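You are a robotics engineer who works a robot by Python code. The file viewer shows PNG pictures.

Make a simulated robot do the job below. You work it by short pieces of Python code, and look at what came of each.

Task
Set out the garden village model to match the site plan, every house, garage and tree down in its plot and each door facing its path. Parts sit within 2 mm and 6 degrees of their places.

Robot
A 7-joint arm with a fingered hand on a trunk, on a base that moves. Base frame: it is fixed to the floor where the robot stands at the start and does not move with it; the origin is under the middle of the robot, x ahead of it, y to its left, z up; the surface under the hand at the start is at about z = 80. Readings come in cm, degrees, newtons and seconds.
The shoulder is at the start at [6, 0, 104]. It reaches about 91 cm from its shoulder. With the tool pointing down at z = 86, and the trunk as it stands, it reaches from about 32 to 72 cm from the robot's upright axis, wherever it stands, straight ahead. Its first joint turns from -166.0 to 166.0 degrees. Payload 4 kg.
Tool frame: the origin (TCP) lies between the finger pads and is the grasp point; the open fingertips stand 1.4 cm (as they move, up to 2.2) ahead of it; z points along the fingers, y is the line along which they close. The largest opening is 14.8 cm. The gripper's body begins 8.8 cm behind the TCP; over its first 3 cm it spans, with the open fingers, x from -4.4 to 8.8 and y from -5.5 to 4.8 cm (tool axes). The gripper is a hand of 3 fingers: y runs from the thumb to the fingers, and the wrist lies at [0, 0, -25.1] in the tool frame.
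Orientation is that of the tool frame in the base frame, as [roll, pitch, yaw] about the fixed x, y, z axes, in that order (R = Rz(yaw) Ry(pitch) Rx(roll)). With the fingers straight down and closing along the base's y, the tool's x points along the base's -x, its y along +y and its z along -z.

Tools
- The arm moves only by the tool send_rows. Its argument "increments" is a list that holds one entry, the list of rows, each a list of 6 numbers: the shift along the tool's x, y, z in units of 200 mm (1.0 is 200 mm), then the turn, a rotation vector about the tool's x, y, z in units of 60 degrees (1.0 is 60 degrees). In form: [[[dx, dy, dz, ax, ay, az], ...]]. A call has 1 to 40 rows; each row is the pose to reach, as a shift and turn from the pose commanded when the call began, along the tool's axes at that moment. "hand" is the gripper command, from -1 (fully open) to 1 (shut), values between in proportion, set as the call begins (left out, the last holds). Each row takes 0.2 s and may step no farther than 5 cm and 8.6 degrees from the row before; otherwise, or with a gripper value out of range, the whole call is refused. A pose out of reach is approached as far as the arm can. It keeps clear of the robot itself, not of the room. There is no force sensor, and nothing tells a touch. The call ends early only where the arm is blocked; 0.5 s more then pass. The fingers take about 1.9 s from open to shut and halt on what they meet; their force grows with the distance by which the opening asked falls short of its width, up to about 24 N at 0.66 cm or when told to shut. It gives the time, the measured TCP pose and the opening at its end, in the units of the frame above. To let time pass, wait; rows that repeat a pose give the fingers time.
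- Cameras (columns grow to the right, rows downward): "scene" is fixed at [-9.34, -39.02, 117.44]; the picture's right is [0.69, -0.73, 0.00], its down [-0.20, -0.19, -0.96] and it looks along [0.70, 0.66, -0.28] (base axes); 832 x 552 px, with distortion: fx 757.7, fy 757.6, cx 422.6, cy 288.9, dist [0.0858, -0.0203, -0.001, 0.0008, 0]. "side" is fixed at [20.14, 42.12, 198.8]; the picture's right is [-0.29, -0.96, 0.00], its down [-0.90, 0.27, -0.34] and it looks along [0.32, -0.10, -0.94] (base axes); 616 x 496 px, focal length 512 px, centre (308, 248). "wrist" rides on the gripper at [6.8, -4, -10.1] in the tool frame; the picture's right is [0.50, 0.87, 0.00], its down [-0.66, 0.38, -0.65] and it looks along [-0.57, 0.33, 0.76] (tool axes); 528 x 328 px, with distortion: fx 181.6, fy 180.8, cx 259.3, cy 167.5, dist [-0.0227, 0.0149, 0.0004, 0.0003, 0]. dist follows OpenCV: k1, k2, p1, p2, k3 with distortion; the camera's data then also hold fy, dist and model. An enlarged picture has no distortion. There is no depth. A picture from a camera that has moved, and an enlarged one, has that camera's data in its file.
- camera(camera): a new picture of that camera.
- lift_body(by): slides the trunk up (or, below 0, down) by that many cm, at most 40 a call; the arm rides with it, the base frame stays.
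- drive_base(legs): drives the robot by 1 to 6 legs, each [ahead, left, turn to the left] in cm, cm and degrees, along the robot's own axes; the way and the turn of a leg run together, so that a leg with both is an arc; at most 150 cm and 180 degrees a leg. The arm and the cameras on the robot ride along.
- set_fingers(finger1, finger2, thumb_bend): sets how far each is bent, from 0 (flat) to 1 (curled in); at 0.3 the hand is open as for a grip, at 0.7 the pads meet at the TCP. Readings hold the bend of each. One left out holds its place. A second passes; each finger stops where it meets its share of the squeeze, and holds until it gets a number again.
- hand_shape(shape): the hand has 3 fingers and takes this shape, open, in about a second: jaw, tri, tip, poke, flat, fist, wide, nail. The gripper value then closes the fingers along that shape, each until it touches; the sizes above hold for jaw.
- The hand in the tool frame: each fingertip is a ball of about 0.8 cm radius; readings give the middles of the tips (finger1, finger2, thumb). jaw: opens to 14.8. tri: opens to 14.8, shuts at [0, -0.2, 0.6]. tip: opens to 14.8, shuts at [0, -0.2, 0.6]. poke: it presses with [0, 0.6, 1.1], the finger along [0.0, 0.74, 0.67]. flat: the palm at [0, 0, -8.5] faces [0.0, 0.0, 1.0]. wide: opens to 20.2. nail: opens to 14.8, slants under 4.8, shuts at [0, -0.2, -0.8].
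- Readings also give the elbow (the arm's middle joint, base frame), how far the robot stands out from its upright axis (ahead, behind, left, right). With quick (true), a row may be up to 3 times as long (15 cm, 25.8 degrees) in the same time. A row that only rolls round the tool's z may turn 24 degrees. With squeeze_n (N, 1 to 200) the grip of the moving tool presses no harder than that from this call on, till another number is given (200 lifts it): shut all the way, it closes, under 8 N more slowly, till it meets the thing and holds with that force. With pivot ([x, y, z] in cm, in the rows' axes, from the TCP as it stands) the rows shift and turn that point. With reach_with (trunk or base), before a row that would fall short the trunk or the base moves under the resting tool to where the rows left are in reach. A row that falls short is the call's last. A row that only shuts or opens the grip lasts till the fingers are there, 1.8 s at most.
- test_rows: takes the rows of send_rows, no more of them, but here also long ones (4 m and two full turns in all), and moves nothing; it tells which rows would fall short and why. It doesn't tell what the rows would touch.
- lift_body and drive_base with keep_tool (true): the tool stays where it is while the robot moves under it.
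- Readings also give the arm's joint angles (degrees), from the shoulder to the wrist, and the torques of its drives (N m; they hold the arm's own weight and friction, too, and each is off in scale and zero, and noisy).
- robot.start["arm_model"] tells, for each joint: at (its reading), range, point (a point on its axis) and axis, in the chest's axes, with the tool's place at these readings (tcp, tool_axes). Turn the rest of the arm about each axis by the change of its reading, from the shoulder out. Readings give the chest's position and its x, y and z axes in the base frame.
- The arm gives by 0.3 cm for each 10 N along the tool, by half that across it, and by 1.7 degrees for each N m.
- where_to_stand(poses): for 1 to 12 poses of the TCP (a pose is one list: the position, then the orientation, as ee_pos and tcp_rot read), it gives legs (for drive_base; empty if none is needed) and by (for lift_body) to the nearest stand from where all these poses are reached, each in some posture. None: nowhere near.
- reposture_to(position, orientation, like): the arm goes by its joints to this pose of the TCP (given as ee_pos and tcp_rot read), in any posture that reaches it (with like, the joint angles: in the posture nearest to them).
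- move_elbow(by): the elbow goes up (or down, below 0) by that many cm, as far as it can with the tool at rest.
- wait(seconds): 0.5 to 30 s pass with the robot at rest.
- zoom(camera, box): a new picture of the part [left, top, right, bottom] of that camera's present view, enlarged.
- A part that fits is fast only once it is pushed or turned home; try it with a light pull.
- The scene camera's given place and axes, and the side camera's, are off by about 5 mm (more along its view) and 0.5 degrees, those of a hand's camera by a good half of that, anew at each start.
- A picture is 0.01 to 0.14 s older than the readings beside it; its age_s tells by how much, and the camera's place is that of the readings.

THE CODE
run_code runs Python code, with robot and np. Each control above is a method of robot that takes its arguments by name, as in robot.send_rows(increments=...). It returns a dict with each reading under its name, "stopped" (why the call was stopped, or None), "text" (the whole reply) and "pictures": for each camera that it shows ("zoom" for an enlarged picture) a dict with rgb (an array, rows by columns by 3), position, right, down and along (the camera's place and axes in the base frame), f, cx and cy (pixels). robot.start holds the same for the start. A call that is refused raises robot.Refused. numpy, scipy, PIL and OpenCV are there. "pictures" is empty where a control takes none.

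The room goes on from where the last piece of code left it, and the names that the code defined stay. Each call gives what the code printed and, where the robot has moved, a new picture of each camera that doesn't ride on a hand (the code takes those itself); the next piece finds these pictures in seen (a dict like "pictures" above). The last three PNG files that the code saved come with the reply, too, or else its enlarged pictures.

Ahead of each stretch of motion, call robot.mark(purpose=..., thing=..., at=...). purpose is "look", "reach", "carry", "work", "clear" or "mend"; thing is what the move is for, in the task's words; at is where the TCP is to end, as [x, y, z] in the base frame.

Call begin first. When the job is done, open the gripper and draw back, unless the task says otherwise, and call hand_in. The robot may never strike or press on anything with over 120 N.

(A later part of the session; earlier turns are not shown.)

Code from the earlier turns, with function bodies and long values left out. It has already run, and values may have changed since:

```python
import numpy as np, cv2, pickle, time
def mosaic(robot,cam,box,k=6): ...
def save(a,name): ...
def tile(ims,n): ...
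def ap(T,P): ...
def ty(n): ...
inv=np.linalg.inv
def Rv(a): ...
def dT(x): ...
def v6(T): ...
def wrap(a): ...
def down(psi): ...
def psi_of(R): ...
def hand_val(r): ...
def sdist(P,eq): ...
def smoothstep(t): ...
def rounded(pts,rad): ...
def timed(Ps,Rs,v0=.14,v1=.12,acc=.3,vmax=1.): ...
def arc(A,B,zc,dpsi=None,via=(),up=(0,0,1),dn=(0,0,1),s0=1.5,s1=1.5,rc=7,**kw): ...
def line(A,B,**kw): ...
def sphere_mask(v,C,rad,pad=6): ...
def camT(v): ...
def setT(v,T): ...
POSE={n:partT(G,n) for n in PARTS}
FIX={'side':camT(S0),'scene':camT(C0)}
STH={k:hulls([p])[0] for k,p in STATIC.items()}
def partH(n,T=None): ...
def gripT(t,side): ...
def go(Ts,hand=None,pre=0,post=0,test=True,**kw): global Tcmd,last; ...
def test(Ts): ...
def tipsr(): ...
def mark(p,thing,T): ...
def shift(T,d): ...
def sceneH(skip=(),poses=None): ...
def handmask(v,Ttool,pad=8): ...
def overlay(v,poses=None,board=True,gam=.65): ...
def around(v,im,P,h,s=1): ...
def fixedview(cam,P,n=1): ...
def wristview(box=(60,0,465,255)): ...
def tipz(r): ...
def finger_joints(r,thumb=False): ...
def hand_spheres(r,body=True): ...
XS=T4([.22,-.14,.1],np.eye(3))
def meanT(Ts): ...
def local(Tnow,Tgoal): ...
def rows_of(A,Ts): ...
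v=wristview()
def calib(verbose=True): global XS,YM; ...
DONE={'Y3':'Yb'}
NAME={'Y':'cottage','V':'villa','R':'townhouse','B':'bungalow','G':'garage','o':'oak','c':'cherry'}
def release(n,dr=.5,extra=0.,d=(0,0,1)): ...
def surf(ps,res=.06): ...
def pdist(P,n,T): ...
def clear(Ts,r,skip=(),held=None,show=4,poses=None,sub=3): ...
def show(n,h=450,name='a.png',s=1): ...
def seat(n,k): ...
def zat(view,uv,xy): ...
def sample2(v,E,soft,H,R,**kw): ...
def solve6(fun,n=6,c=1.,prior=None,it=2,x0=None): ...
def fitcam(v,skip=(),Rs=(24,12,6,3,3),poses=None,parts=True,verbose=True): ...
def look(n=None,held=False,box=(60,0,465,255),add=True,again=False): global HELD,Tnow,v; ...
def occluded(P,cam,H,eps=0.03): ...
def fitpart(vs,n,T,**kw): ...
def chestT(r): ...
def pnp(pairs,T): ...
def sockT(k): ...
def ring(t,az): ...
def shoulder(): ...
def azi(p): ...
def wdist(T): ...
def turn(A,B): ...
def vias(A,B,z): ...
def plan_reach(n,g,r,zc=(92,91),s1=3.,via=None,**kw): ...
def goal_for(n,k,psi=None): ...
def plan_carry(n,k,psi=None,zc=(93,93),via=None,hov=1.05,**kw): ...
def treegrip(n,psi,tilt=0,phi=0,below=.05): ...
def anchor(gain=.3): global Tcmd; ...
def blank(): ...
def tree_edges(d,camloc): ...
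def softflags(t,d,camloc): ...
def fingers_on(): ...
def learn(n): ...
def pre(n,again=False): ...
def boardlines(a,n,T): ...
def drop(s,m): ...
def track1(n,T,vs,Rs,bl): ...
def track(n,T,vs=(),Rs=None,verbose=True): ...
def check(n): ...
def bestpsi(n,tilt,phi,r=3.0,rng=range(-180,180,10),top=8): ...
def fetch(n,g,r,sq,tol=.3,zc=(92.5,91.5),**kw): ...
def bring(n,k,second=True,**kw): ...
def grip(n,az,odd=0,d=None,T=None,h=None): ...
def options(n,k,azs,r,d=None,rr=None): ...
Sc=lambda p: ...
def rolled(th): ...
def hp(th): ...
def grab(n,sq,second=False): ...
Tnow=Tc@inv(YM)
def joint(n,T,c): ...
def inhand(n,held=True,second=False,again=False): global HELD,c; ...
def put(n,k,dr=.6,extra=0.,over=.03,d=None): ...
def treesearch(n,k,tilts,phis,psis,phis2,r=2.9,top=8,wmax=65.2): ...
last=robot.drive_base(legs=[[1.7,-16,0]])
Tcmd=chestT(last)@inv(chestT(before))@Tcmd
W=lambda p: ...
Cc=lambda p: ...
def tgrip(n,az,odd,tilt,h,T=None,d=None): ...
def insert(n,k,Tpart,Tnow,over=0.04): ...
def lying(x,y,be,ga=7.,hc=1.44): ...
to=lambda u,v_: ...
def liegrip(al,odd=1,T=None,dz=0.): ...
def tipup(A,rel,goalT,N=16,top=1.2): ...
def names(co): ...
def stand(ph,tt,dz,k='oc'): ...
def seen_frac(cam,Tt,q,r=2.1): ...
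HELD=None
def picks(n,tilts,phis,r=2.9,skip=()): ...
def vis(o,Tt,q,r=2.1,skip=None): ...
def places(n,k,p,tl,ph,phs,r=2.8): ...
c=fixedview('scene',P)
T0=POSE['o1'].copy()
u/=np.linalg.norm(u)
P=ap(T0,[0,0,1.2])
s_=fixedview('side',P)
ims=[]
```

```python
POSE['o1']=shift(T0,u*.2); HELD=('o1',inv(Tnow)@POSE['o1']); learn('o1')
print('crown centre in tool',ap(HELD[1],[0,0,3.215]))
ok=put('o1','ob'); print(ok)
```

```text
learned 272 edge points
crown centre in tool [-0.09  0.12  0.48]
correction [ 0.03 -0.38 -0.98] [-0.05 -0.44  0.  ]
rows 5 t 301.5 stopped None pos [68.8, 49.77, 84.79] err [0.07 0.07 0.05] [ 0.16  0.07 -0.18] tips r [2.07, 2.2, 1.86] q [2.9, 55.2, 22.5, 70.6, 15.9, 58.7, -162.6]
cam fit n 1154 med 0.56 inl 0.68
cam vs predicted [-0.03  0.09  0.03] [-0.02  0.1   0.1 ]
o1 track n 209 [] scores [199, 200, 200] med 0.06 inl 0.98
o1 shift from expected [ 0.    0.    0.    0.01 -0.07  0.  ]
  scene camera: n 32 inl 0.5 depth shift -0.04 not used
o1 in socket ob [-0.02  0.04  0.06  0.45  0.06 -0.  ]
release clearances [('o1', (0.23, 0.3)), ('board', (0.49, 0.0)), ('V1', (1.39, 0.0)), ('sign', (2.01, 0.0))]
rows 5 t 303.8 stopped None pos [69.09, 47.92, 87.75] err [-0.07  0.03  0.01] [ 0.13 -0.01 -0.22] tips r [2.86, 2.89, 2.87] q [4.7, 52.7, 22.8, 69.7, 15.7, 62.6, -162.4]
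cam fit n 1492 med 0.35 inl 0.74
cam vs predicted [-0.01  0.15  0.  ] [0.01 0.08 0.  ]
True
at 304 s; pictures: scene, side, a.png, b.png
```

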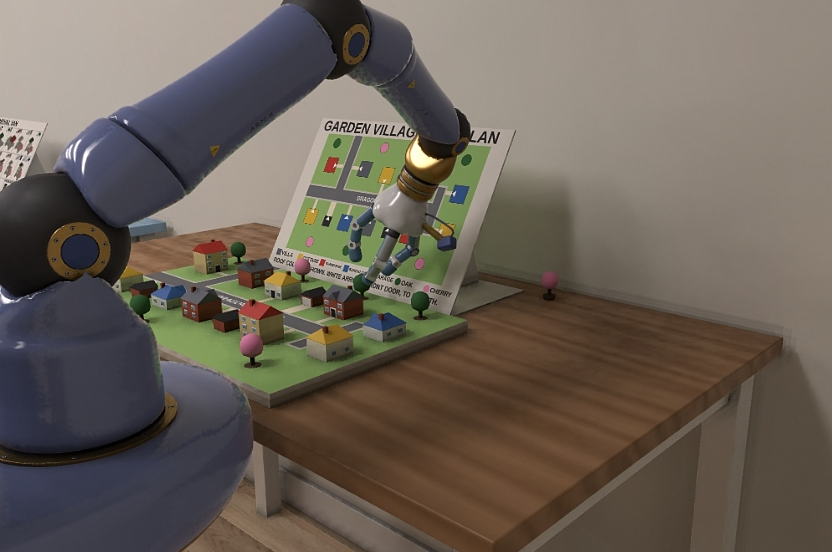

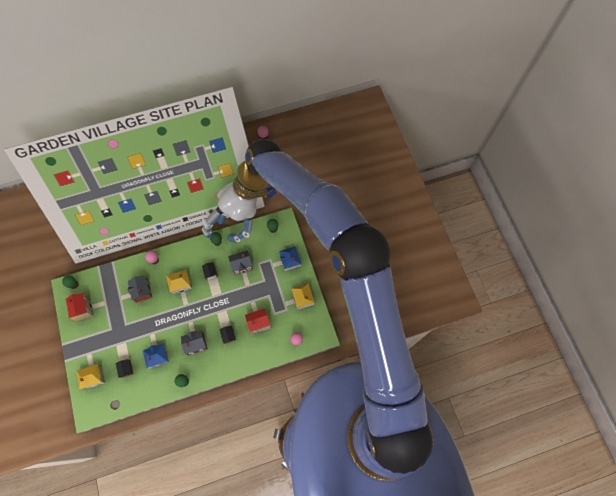

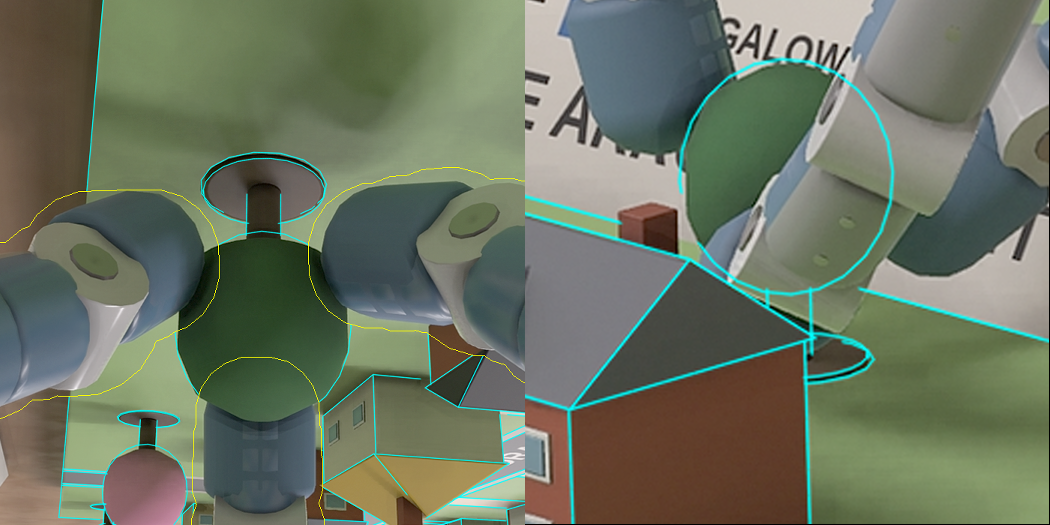

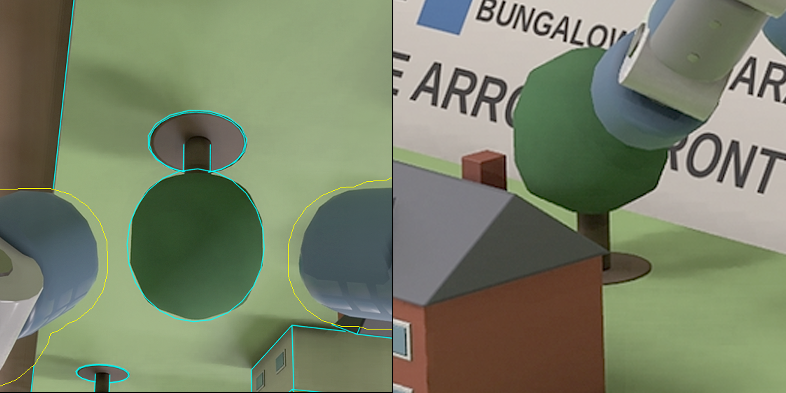

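```python
HELD=None
g=treegrip('c1',77,37,17,.1)
for via in ([(69,27,91.5),(84,27,89.5)],[(70,25,91.5)]):
    Ts,ok=plan_reach('c1',g,2.9,zc=(90.5,88.5),up=-Tcmd[:3,2],dn=-g[:3,2],via=via); print(ok,len(Ts))
    print(np.round([T[:3,3] for T in Ts],1).tolist()); print([float(round(wdist(T),1)) for T in Ts])
    print(clear([inv(XS)@T for T in [Tcmd]+Ts],2.9,show=7))
print({k:(np.round(np.min(b,0),1),np.round(np.max(b,0),1)) if isinstance(b,np.ndarray) else type(b) for k,b in STH.items()})
```

```text
reach c1 rows 20 turn -88 wrist 65.0 [('c1', (0.63, 19.7)), ('foot', (1.12, 20.0)), ('o1', (1.83, 0.0)), ('V1', (2.35, 0.7)), ('o2', (2.85, 5.0)), ('sign', (2.99, 18.3))] every row is in reach
True 20
[[69.2, 47.3, 88.5], [69.3, 45.9, 89.4], [69.4, 43.8, 90.1], [69.4, 40.9, 90.7], [69.3, 37.9, 90.9], [69.3, 34.8, 91.1], [69.8, 31.8, 91.2], [71.1, 29.3, 91.1], [73.3, 27.6, 90.9], [76.0, 27.0, 90.6], [78.8, 27.0, 90.2], [81.4, 27.2, 89.8], [84.0, 27.6, 89.5], [86.5, 28.2, 89.1], [88.9, 29.3, 88.6], [90.8, 30.1, 87.6], [92.2, 30.6, 86.4], [93.1, 30.9, 85.1], [93.7, 31.1, 84.2], [94.2, 31.2, 83.6]]
[58.4, 58.4, 57.8, 56.8, 55.5, 54.2, 53.3, 53.2, 53.8, 54.8, 55.8, 56.9, 58.1, 59.3, 60.7, 61.9, 63.1, 64.0, 64.6, 65.0]
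[('c1', (0.63, 19.7)), ('foot', (1.12, 20.0)), ('table', (1.18, 20.0)), ('o1', (1.83, 0.0)), ('V1', (2.35, 0.7)), ('o2', (2.85, 5.0)), ('sign', (2.99, 18.3))]
reach c1 rows 20 turn -88 wrist 65.0 [('c1', (0.63, 19.7)), ('foot', (1.12, 20.0)), ('o1', (1.83, 0.0)), ('V1', (2.35, 0.7)), ('o2', (2.71, 5.3)), ('sign', (2.89, 15.0))] every row is in reach
True 20
[[69.2, 47.3, 88.5], [69.4, 46.0, 89.4], [69.5, 43.8, 90.1], [69.6, 41.0, 90.6], [69.7, 38.0, 90.9], [69.8, 35.0, 91.0], [70.2, 32.1, 91.1], [71.3, 29.5, 91.1], [73.4, 27.8, 90.9], [76.0, 27.1, 90.6], [78.7, 27.2, 90.2], [81.2, 27.8, 89.9], [83.7, 28.4, 89.5], [86.1, 29.0, 89.0], [88.5, 29.6, 88.3], [90.6, 30.2, 87.5], [92.2, 30.6, 86.3], [93.1, 30.9, 85.1], [93.7, 31.1, 84.2], [94.2, 31.2, 83.6]]
[58.4, 58.4, 57.9, 57.0, 55.9, 54.6, 53.7, 53.4, 53.9, 54.8, 55.8, 56.7, 57.7, 58.9, 60.4, 61.7, 63.1, 64.0, 64.6, 65.0]
[('c1', (0.63, 19.7)), ('foot', (1.12, 20.0)), ('table', (1.18, 20.0)), ('o1', (1.83, 0.0)), ('V1', (2.35, 0.7)), ('o2', (2.71, 5.3)), ('sign', (2.89, 15.0))]
{'sign': (array([  -0.9,   -1. ,   -0.9, -137.7]), array([  0.9,   1. ,   0.9, 105.4])), 'foot': (array([ -1.,  -1.,  -1., -95.]), array([ 1. ,  1. ,  1. , 79.8])), 'board': (array([ -1. ,  -1. ,  -1. , -88.8]), array([ 1. ,  1. ,  1. , 79.9])), 'table': (array([  -1.,   -1.,   -1., -130.]), array([ 1.,  1.,  1., 76.]))}
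at 304 s; pictures: scene, side
```

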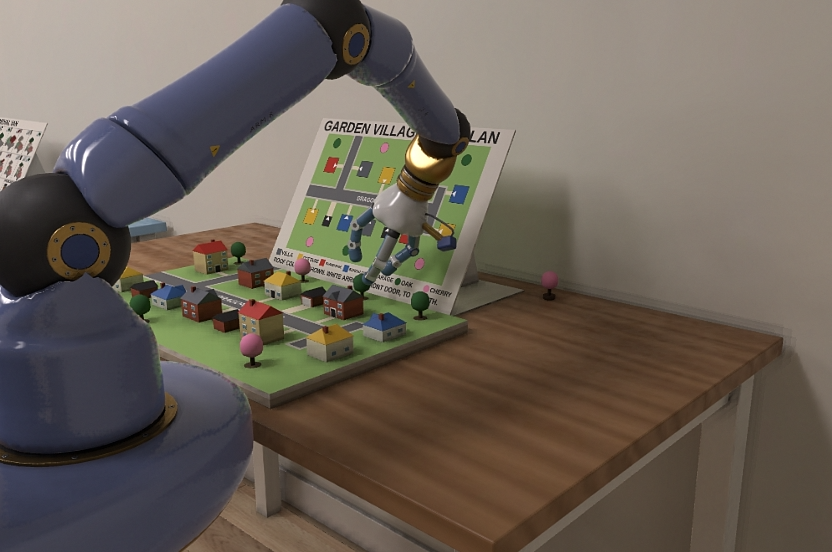

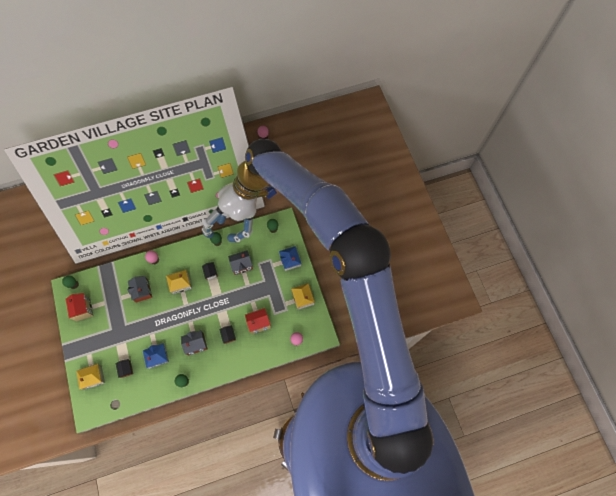

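```python
rel=inv(POSE['c1'])@g; T00=POSE['c1'].copy()
mark('reach',NAME['c'],XS@g); go(Ts,hand=hand_val(2.9)); anchor(); assert last['stopped'] is None
pre('c1'); e=v6(inv(POSE['c1']@rel)@Tnow); print('tool against the grip pose',e)
u=ap(POSE['c1'],[0,0,2.5])-v.pos; u/=np.linalg.norm(u); print('u',u)
print('crown in tool',ap(inv(Tnow)@POSE['c1'],[0,0,3.215]),'by the readings alone',ap(inv(Tnow)@T00,[0,0,3.215]),last['fingertips'])
P=ap(POSE['c1'],[0,0,2.4]); c=fixedview('scene',P)
save(tile([around(v,overlay(v),P,400,1),around(c,overlay(c),P,200,2)],2),'a.png')
```

```text
rows 20 t 308.3 stopped None pos [94.22, 31.35, 83.65] err [0.05 0.12 0.03] [-0.19  0.05  0.3 ] tips r [2.86, 2.89, 2.87] q [-1.6, 73.6, -6.3, 34.0, 24.5, 38.7, -90.0]
too little of the scene in view: camera pose from the readings
cam vs predicted [0. 0. 0.] [0. 0. 0.]
c1 fit n [181] med 1.05 inl 0.49
c1 on the table, shift [0.25 0.07 0.  ]
learned 302 edge points
tool against the grip pose [ 0.16  0.03 -0.13  0.01  0.12 -0.34]
u [ 0.89  0.28 -0.35]
crown in tool [-0.16 -0.03  0.63] by the readings alone [ 0.02 -0.13  0.48] [[2.51, 1.38, 0.57], [-2.48, 1.48, 0.74], [0.07, -2.87, 0.55]]
at 308 s; pictures: scene, side, a.png
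```

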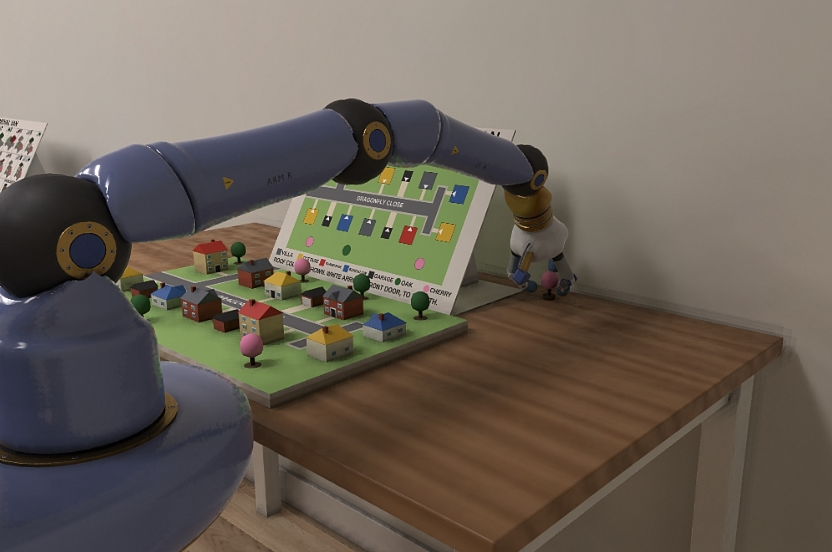

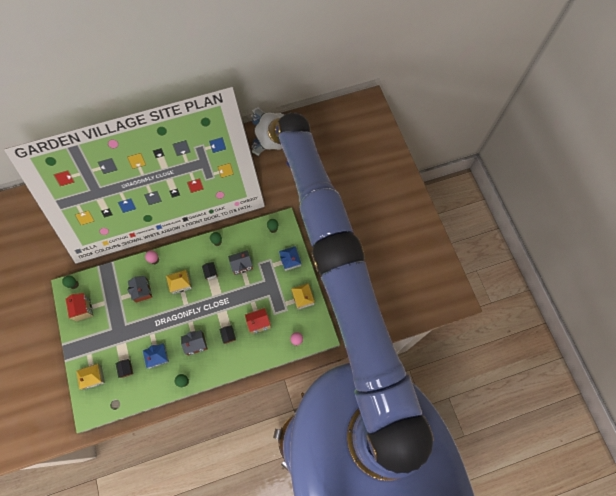

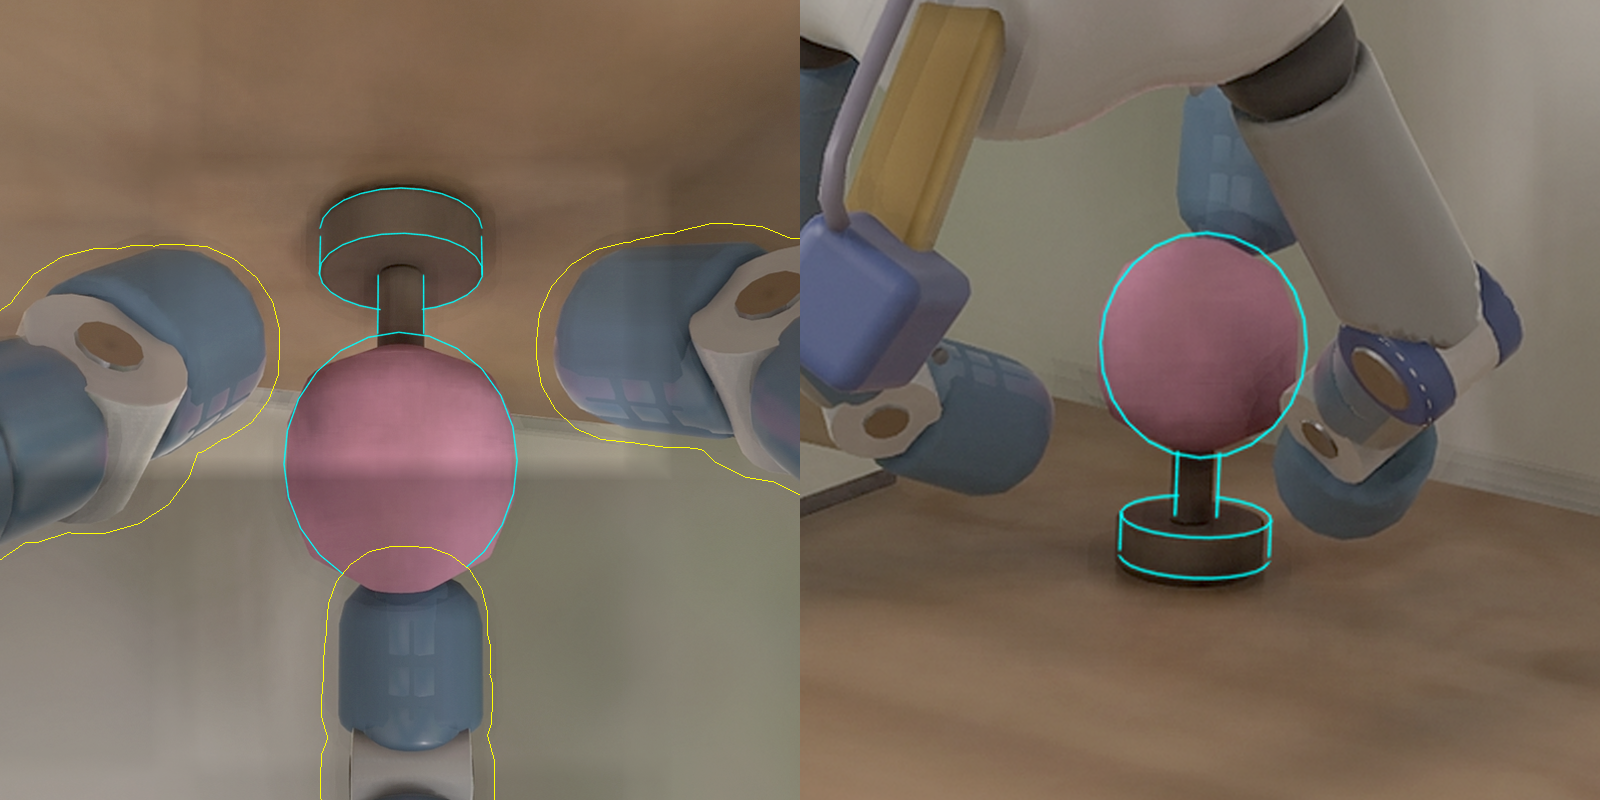

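```python
POSE['c1']=shift(POSE['c1'],-u*.27); learn('c1')
cc_=ap(inv(Tnow)@POSE['c1'],[0,0,3.215]); print(cc_)
B=Tcmd@dT([cc_[0],cc_[1],cc_[2]-.48,0,0,0])
go([B]*5,hand=hand_val(1.5),squeeze_n=3); anchor()
inhand('c1',held=False,second=True)
print(last['fingertips'])
print('crown centre in tool',ap(HELD[1],[0,0,3.215]),'axis',HELD[1][:3,2],np.degrees(np.arccos(-HELD[1][2,2])))
```

```text
learned 320 edge points
[-0.03 -0.11  0.41]
rows 5 t 309.3 stopped None pos [94.28, 31.25, 83.72] err [0.12 0.11 0.05] [-0.13  0.04  0.31] tips r [2.01, 2.14, 1.94] q [-1.4, 73.5, -6.2, 34.1, 24.5, 38.6, -90.2]
too little of the scene in view: camera pose from the readings
cam vs predicted [0. 0. 0.] [0. 0. 0.]
c1 track n 261 [] scores [77, 213, 213] med 0.22 inl 0.89
c1 shift from expected [ 0.12  0.01  0.1  -1.52 -2.67  0.08]
  scene camera: n 113 inl 0.51 depth shift -0.03 not used
  tips in its frame [[-1.18, 1.36, 2.54], [1.88, 0.38, 4.25], [-0.07, -1.88, 2.47]]
[[1.76, 0.97, 0.56], [-1.88, 1.02, 0.6], [-0.05, -1.94, 0.57]]
crown centre in tool [0.07 0.07 0.37] axis [-0.48  0.32 -0.82] 34.853064825723045
at 309 s; pictures: scene, side, a.png
```

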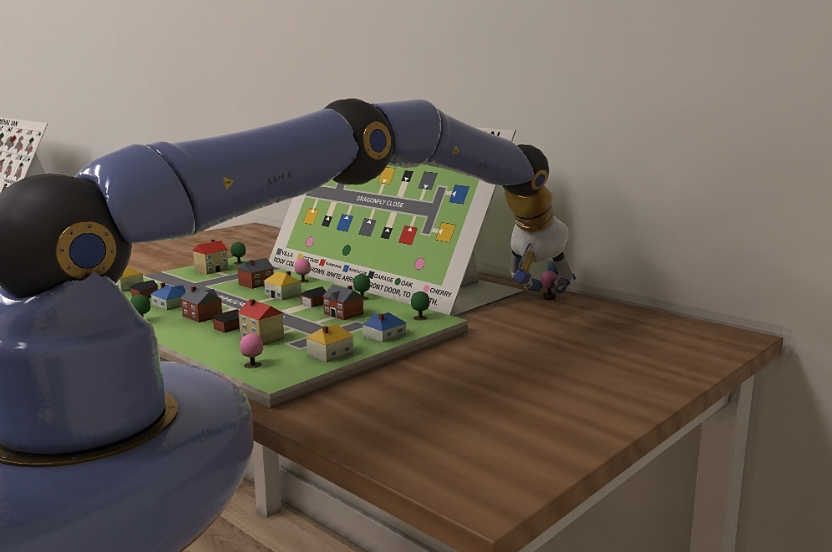

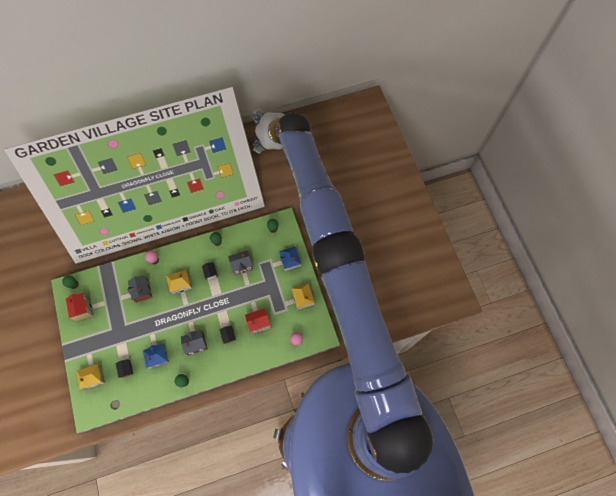

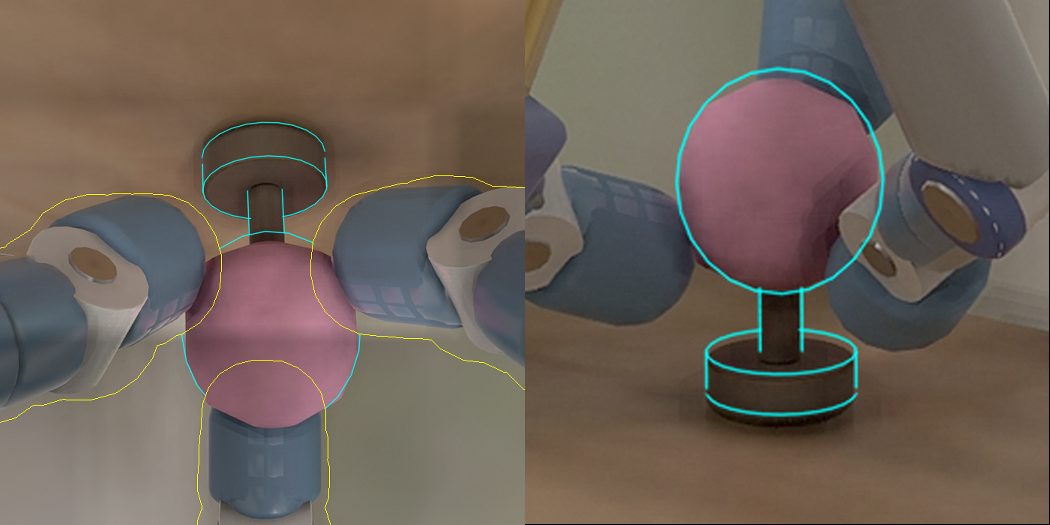

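```python
for psi in (52,):
  for via in ([(72,25,91.5)],[(76,27,90.5),(64,37,92.8)]):
    Ts,ok,goal=plan_carry('c1','cb',psi=psi,zc=(87,92.8),up=-Tcmd[:3,2],via=via)
    print(ok,clear([inv(XS)@T for T in Ts],2.05,held=HELD,skip=('table','board'),show=6))
    print(np.round([T[:3,3] for T in Ts],1).tolist()); print([float(round(wdist(T),1)) for T in Ts])
```

```text
carry c1 cb rows 27 turn -25 wrist 55.5 [('foot', (1.68, 0.0)), ('V1*', (1.76, 12.0)), ('o2*', (2.26, 9.7)), ('V1', (2.53, 12.0)), ('Y2', (2.61, 26.3)), ('V3', (2.64, 16.0))] every row is in reach
  at release [('board', (0.45, 0.0)), ('Y2', (2.5, 0.0)), ('G3', (2.73, 0.3)), ('B2', (3.01, 0.0))]
True [('V1*', (1.76, 11.0)), ('foot', (1.93, 0.0)), ('o2*', (2.26, 8.7)), ('V1', (2.51, 11.0)), ('Y2', (2.61, 26.0)), ('V3', (2.62, 15.0))]
[[93.6, 31.0, 84.5], [92.7, 30.7, 85.8], [90.8, 30.2, 87.0], [88.0, 29.4, 87.8], [84.6, 28.5, 88.6], [80.5, 27.4, 89.6], [76.1, 27.5, 90.4], [71.9, 29.2, 91.1], [68.4, 32.1, 91.5], [65.6, 35.6, 91.7], [63.1, 39.5, 91.8], [60.8, 43.3, 91.9], [58.4, 47.2, 92.0], [56.0, 51.1, 92.1], [53.6, 55.0, 92.2], [51.3, 58.9, 92.3], [48.9, 62.7, 92.4], [46.6, 66.5, 92.5], [44.5, 69.9, 92.6], [42.6, 72.9, 92.6], [41.0, 75.6, 92.6], [39.5, 78.0, 92.2], [38.5, 79.7, 91.0], [38.0, 80.4, 89.3], [38.0, 80.5, 87.7], [38.0, 80.5, 86.6], [38.0, 80.5, 85.8]]
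[64.7, 63.7, 61.9, 59.2, 55.9, 52.0, 47.7, 43.6, 40.3, 38.0, 36.7, 36.0, 36.0, 36.7, 37.9, 39.7, 42.0, 44.6, 47.1, 49.6, 51.9, 53.9, 55.2, 55.7, 55.6, 55.5, 55.5]
carry c1 cb rows 27 turn -25 wrist 55.5 [('foot', (1.68, 0.0)), ('V1*', (2.57, 12.0)), ('o2*', (2.57, 9.3)), ('Y2', (2.6, 26.3)), ('G3', (2.68, 26.7)), ('V1', (2.97, 12.0))] every row is in reach
  at release [('board', (0.45, 0.0)), ('Y2', (2.5, 0.0)), ('G3', (2.73, 0.3)), ('B2', (3.01, 0.0))]
True [('foot', (1.93, 0.0)), ('V1*', (2.57, 11.0)), ('o2*', (2.57, 8.3)), ('Y2', (2.61, 26.0)), ('G3', (2.69, 25.7)), ('V1', (2.96, 11.0))]
[[93.6, 31.0, 84.5], [92.7, 30.7, 85.8], [90.9, 30.3, 87.0], [88.1, 29.6, 87.8], [84.7, 28.9, 88.6], [80.5, 28.3, 89.5], [76.2, 28.8, 90.4], [72.1, 30.5, 91.2], [68.6, 33.2, 91.9], [65.5, 36.5, 92.3], [62.8, 40.1, 92.6], [60.2, 43.7, 92.7], [57.7, 47.5, 92.8], [55.4, 51.4, 92.8], [53.1, 55.3, 92.8], [50.8, 59.1, 92.8], [48.5, 63.0, 92.8], [46.2, 66.7, 92.8], [44.2, 70.1, 92.8], [42.4, 73.1, 92.8], [40.8, 75.8, 92.7], [39.4, 78.1, 92.2], [38.5, 79.7, 90.9], [38.0, 80.4, 89.2], [38.0, 80.5, 87.7], [38.0, 80.5, 86.5], [38.0, 80.5, 85.8]]
[64.7, 63.8, 62.0, 59.3, 55.9, 51.9, 47.7, 43.8, 40.6, 38.3, 36.7, 35.9, 35.9, 36.6, 37.9, 39.8, 42.1, 44.7, 47.3, 49.7, 52.0, 54.0, 55.3, 55.7, 55.6, 55.5, 55.5]
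at 309 s; pictures: scene, side
```

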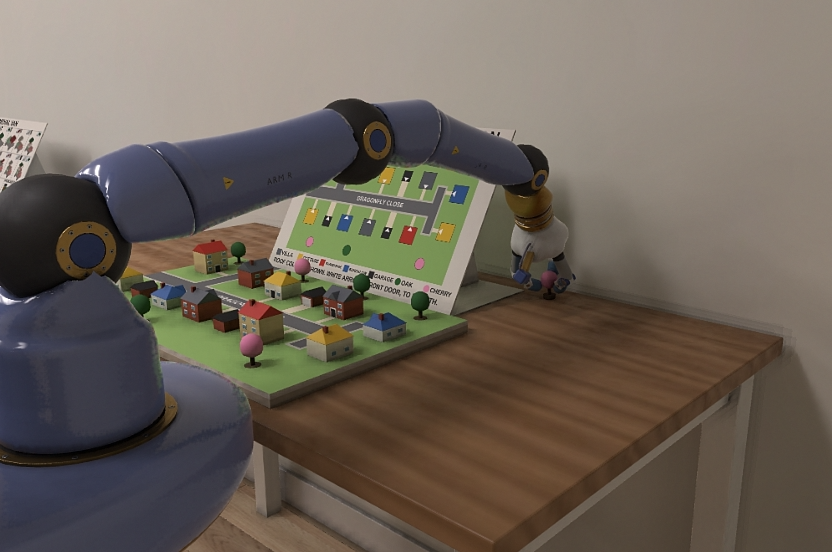

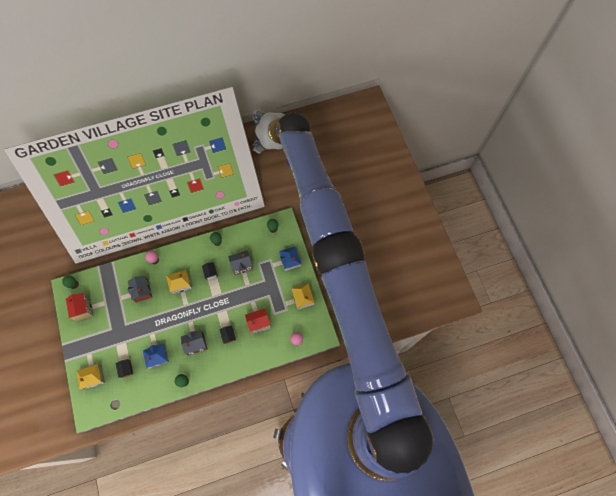

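```python
bring('c1','cb',second=False,psi=52,zc=(87,92.8),up=-Tcmd[:3,2],via=[(76,27,90.5),(64,37,92.8)])
print(last['fingertips'])
print('crown centre in tool',ap(HELD[1],[0,0,3.215]),'axis',HELD[1][:3,2],np.degrees(np.arccos(-HELD[1][2,2])))
T0=POSE['c1'].copy(); u=ap(T0,[0,0,2.5])-v.pos; u/=np.linalg.norm(u)
P=ap(T0,[0,0,1.8]); s_=fixedview('side',P); ims=[]
for dd in (-.12,0.,.12):
    POSE['c1']=shift(T0,u*dd); seat('c1','cb'); ims.append(around(s_,overlay(s_),P,70,4))
POSE['c1']=T0
save(tile(ims,3),'b.png')
```

```text
carry c1 cb rows 27 turn -25 wrist 55.5 [('foot', (1.68, 0.0)), ('V1*', (2.57, 12.0)), ('o2*', (2.57, 9.3)), ('Y2', (2.6, 26.3)), ('G3', (2.68, 26.7)), ('V1', (2.97, 12.0))] every row is in reach
  at release [('board', (0.45, 0.0)), ('Y2', (2.5, 0.0)), ('G3', (2.73, 0.3)), ('B2', (3.01, 0.0))]
rows 27 t 315.5 stopped None pos [37.95, 80.71, 85.79] err [-0.04  0.22 -0.01] [0.15 0.13 0.16] tips r [2.01, 2.14, 1.94] q [-107.1, 58.0, -46.2, 79.2, 4.4, 48.7, 25.1]
cam fit n 956 med 0.53 inl 0.72
cam vs predicted [-0.02 -0.14  0.07] [-0.04  0.03 -0.01]
c1 track n 253 [] scores [198, 197, 197] med 0.24 inl 0.85
c1 shift from expected [ 0.05  0.03  0.    0.65  0.01 -0.  ]
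c1 in socket cb [-0.01  0.09  1.1   0.7  -0.12  0.  ]
[[1.76, 0.97, 0.56], [-1.88, 1.02, 0.6], [-0.05, -1.94, 0.57]]
crown centre in tool [0.03 0.08 0.39] axis [-0.48  0.31 -0.82] 34.64174914627025
c1 in socket cb [-0.12  0.1   1.15  0.7  -0.12  0.  ]
c1 in socket cb [-0.01  0.09  1.1   0.7  -0.12  0.  ]
c1 in socket cb [ 0.1   0.08  1.06  0.7  -0.12  0.  ]
at 316 s; pictures: scene, side, a.png, b.png
```

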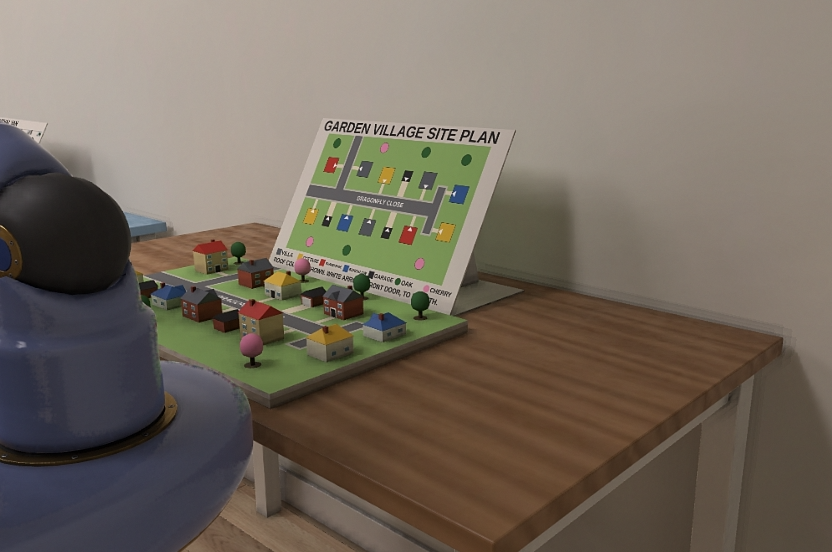

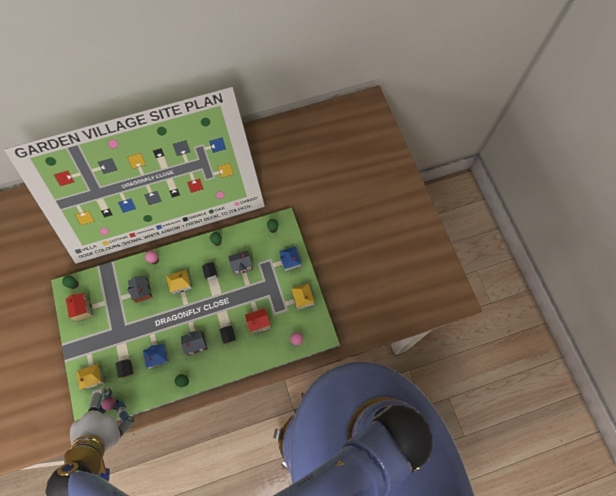

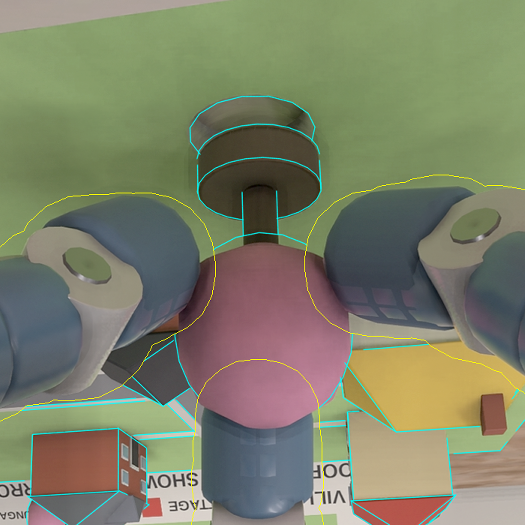

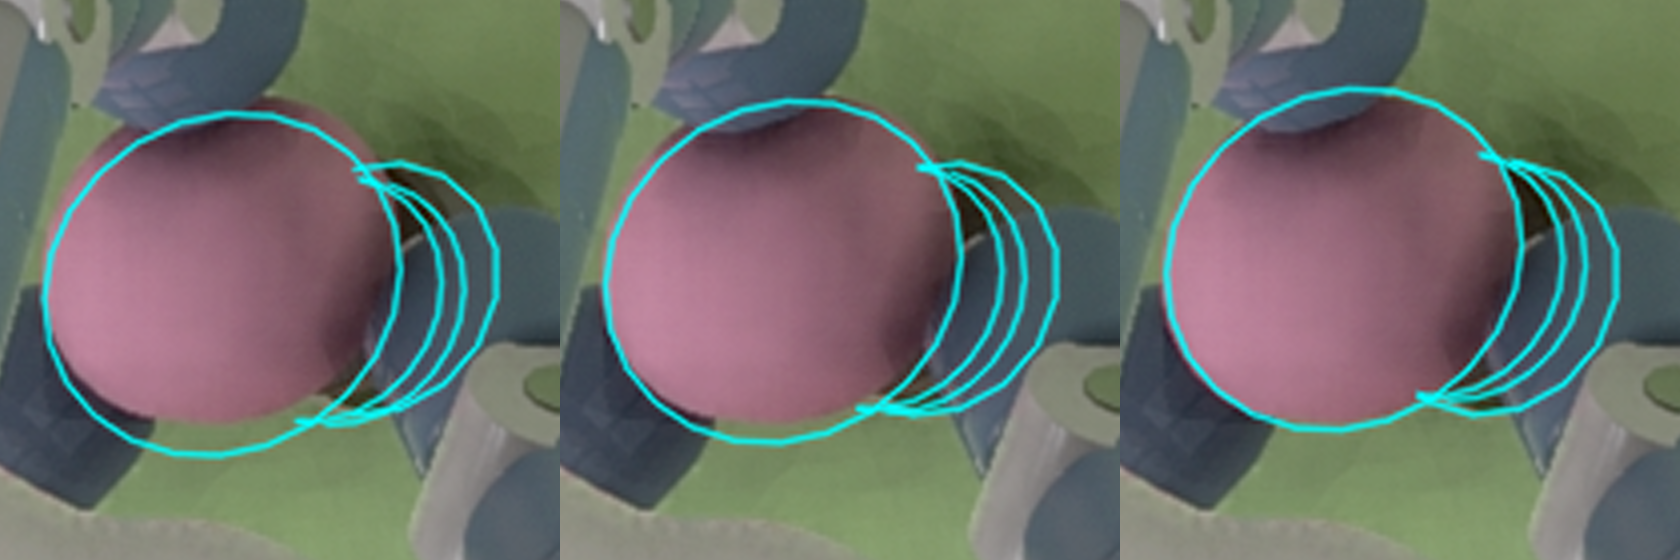

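```python
POSE['c1']=shift(T0,u*.12); HELD=('c1',inv(Tnow)@POSE['c1']); learn('c1')
insert('c1','cb',POSE['c1'],Tnow,over=.04); anchor()
inhand('c1',second=False); x=seat('c1','cb')
P=ap(POSE['c1'],[0,0,1.8]); s_=fixedview('side',P)
save(tile([around(v,overlay(v),P,280,1),around(s_,overlay(s_),P,70,4)],2),'a.png')
```

```text
learned 261 edge points
correction [-0.09 -0.04 -1.1 ] [-0.7   0.11  0.  ]
rows 5 t 316.8 stopped None pos [37.83, 80.54, 84.75] err [-0.06  0.02  0.05] [ 0.08 -0.02  0.03] tips r [2.01, 2.14, 1.94] q [-106.8, 59.3, -45.7, 78.6, 4.4, 48.8, 25.4]
cam fit n 911 med 0.49 inl 0.74
cam vs predicted [-0.   -0.01  0.07] [-0.02  0.05  0.11]
c1 track n 191 [] scores [161, 162, 162] med 0.15 inl 0.91
c1 shift from expected [-0.01 -0.01  0.01 -0.04 -0.2   0.  ]
c1 in socket cb [-0.02  0.02  0.02 -0.13 -0.24  0.  ]
at 317 s; pictures: scene, side, a.png
```

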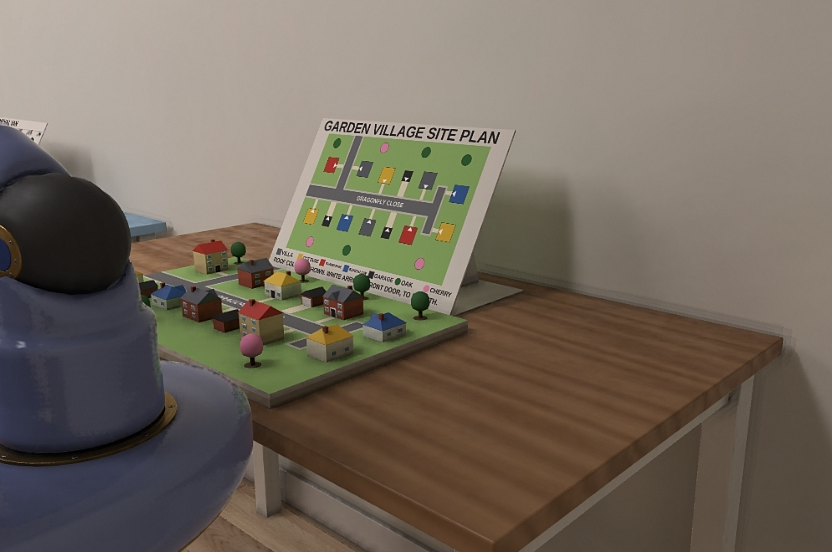

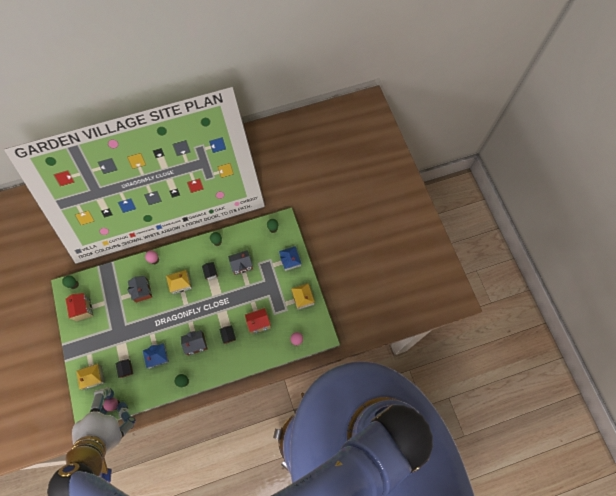

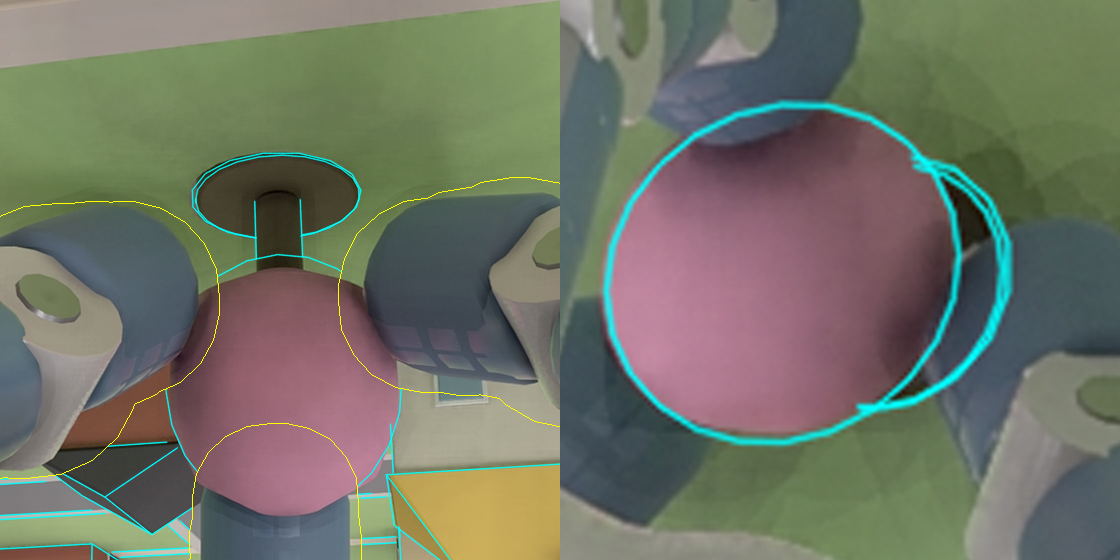

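```python
DONE['c1']='cb'; d=-Tcmd[:3,2]
release('c1',dr=.65,d=d); anchor(); HELD=None; POSE['c1']=sockT('cb')
B=shift(Tcmd,d*14); Ts=line(Tcmd,B)
cl=clear([inv(XS)@T for T in [Tcmd]+Ts],7.5,skip=('table',),show=3); print(len(Ts),cl,test(Ts)); assert cl[0][1][0]>1
mark('clear',NAME['c'],B); go(Ts,hand=-1,squeeze_n=200); anchor()
print(last['finger_gap'],last['fingertips'])
```

```text
release clearances [('board', (0.41, 0.0)), ('c1', (0.55, 0.3)), ('Y2', (2.5, 0.7)), ('G3', (2.56, 0.3))]
rows 5 t 319.1 stopped None pos [35.78, 80.69, 87.65] err [-0.02 -0.03 -0.07] [ 0.06 -0.02  0.02] tips r [2.92, 2.91, 2.96] q [-108.6, 55.4, -44.7, 78.8, 1.0, 52.3, 27.7]
9 [('board', (2.05, 0.0)), ('Y2', (4.35, 0.0)), ('c1', (5.53, 0.0))] every row is in reach
fingertips at the last pose, as now bent (base frame): [[27.4, 84.1, 98.0], [30.6, 81.1, 100.4], [26.7, 79.1, 97.9]]
rows 9 t 321.4 stopped None pos [27.8, 81.48, 99.32] err [-0.05  0.03  0.12] [ 0.04 -0.01  0.01] tips r [8.23, 8.27, 8.18] q [-109.1, 43.0, -32.3, 70.8, -14.1, 71.3, 36.9]
14.71 [[7.1, 4.17, 0.59], [-7.18, 4.11, 0.53], [-0.01, -8.18, 0.55]]
at 321 s; pictures: scene, side
```

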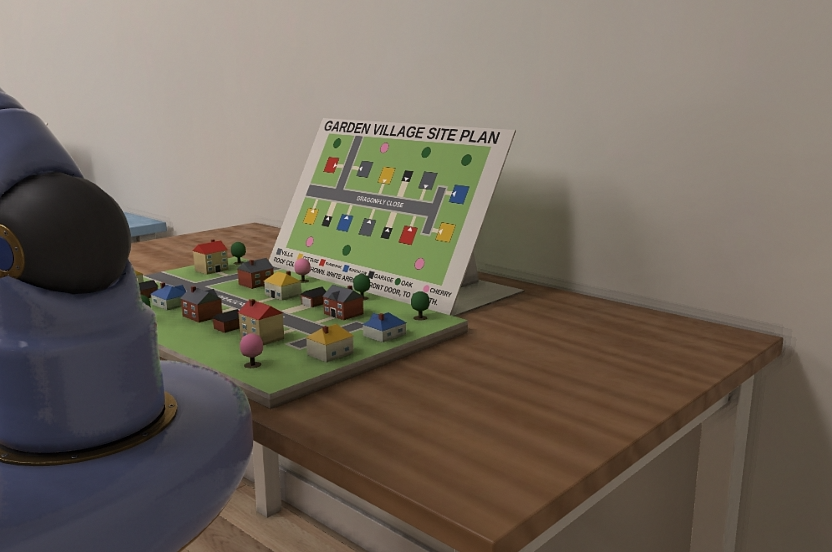

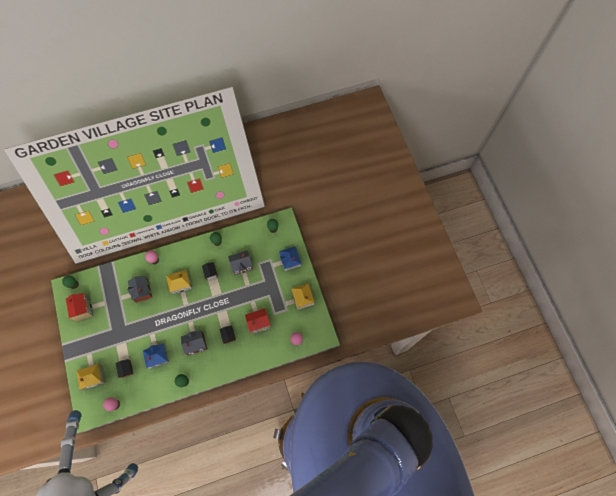

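```python
sv=mosaic(robot,'side',[40,190,350,440]); setT(sv,FIX['side'])
cv=mosaic(robot,'scene',[120,225,480,415]); setT(cv,FIX['scene'])
look()
for n,k in DONE.items():
    S=sockT(k); P=ap(S,[0,0,2.])
    uv=cv.proj(P[None])[0]; vs=[sv]
    hidden=k in ('cb','Yc','Gb','od')
    if not hidden: vs.append(cv)
    if k in ('cb','Yc','Gb','Bb'): vs.append(v)
    try:
        T=fitpart(vs,n,S,Rs=(6,4,3,3),verbose=False); E=inv(S)@T; x=v6(E)
        if ty(n)=='T': x[3:]=np.degrees(np.cross([0,0,1.],E[:3,2]))
        print(n,k,len(vs),x)
    except Exception as e: print(n,k,'ERR',repr(e))
g_=lambda a:np.clip((a/255.)**.75*255,0,255).astype(np.uint8)
save(cv2.resize(g_(sv.rgb),None,fx=.8,fy=.8,interpolation=cv2.INTER_AREA),'a.png')
save(cv2.resize(g_(cv.rgb),None,fx=.75,fy=.75,interpolation=cv2.INTER_AREA),'b.png')
pl=robot.zoom(camera='scene',box=[265,110,525,320]); save(g_(pl['pictures']['zoom']['rgb']),'c.png')
```

```text
cam fit n 1542 med 0.33 inl 0.8
cam vs predicted [ 0.06 -0.05 -0.02] [0.05 0.11 0.1 ]
Y3 Yb 2 [ 0.05 -0.05 -0.   -0.17 -0.26 -0.78]
G3 Gb 2 [-0.03  0.03  0.01 -0.29 -0.36 -0.09]
o3 od 1 [-0.04 -0.07  0.04 -1.93  0.93  0.  ]
c3 ca 2 [-0.01 -0.02 -0.01 -0.48  0.07  0.  ]
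G2 Gc 2 [ 0.04 -0.01 -0.02  0.16 -0.1   0.06]
R1 Rb 2 [ 0.06  0.06  0.    0.05 -0.15  0.22]
Y2 Yc 2 [-0.06  0.05  0.02  0.34  0.04  0.03]
V3 Vc 2 [-0.03  0.04 -0.02 -0.03  0.05 -0.55]
o4 oa 2 [-0.01  0.01 -0.01 -0.33  0.22  0.  ]
R2 Ra 2 [ 0.03  0.04 -0.   -0.12  0.19  0.05]
V2 Va 2 [ 0.   -0.06 -0.01 -0.19  0.29 -0.17]
G1 Ga 2 [ 0.04 -0.01 -0.01 -0.01 -0.03  0.08]
Y1 Ya 2 [ 0.04 -0.01 -0.   -0.03 -0.34 -0.56]
V1 Vb 2 [ 0.02  0.02 -0.01 -0.05  0.05 -0.09]
B2 Bb 3 [-0.05  0.01  0.01  0.08 -0.03  0.09]
c2 cc 2 [ 0.03  0.02 -0.02  1.26 -0.51  0.  ]
o2 oc 2 [ 0.03  0.03 -0.02  0.39 -0.41  0.  ]
B1 Ba 2 [-0.    0.02 -0.   -0.08 -0.12 -0.59]
o1 ob 2 [ 0.   -0.04 -0.01  0.06 -0.22  0.  ]
c1 cb 2 [-0.07  0.02  0.02 -0.2   1.3   0.  ]
at 321 s; pictures: a.png, b.png, c.png
```

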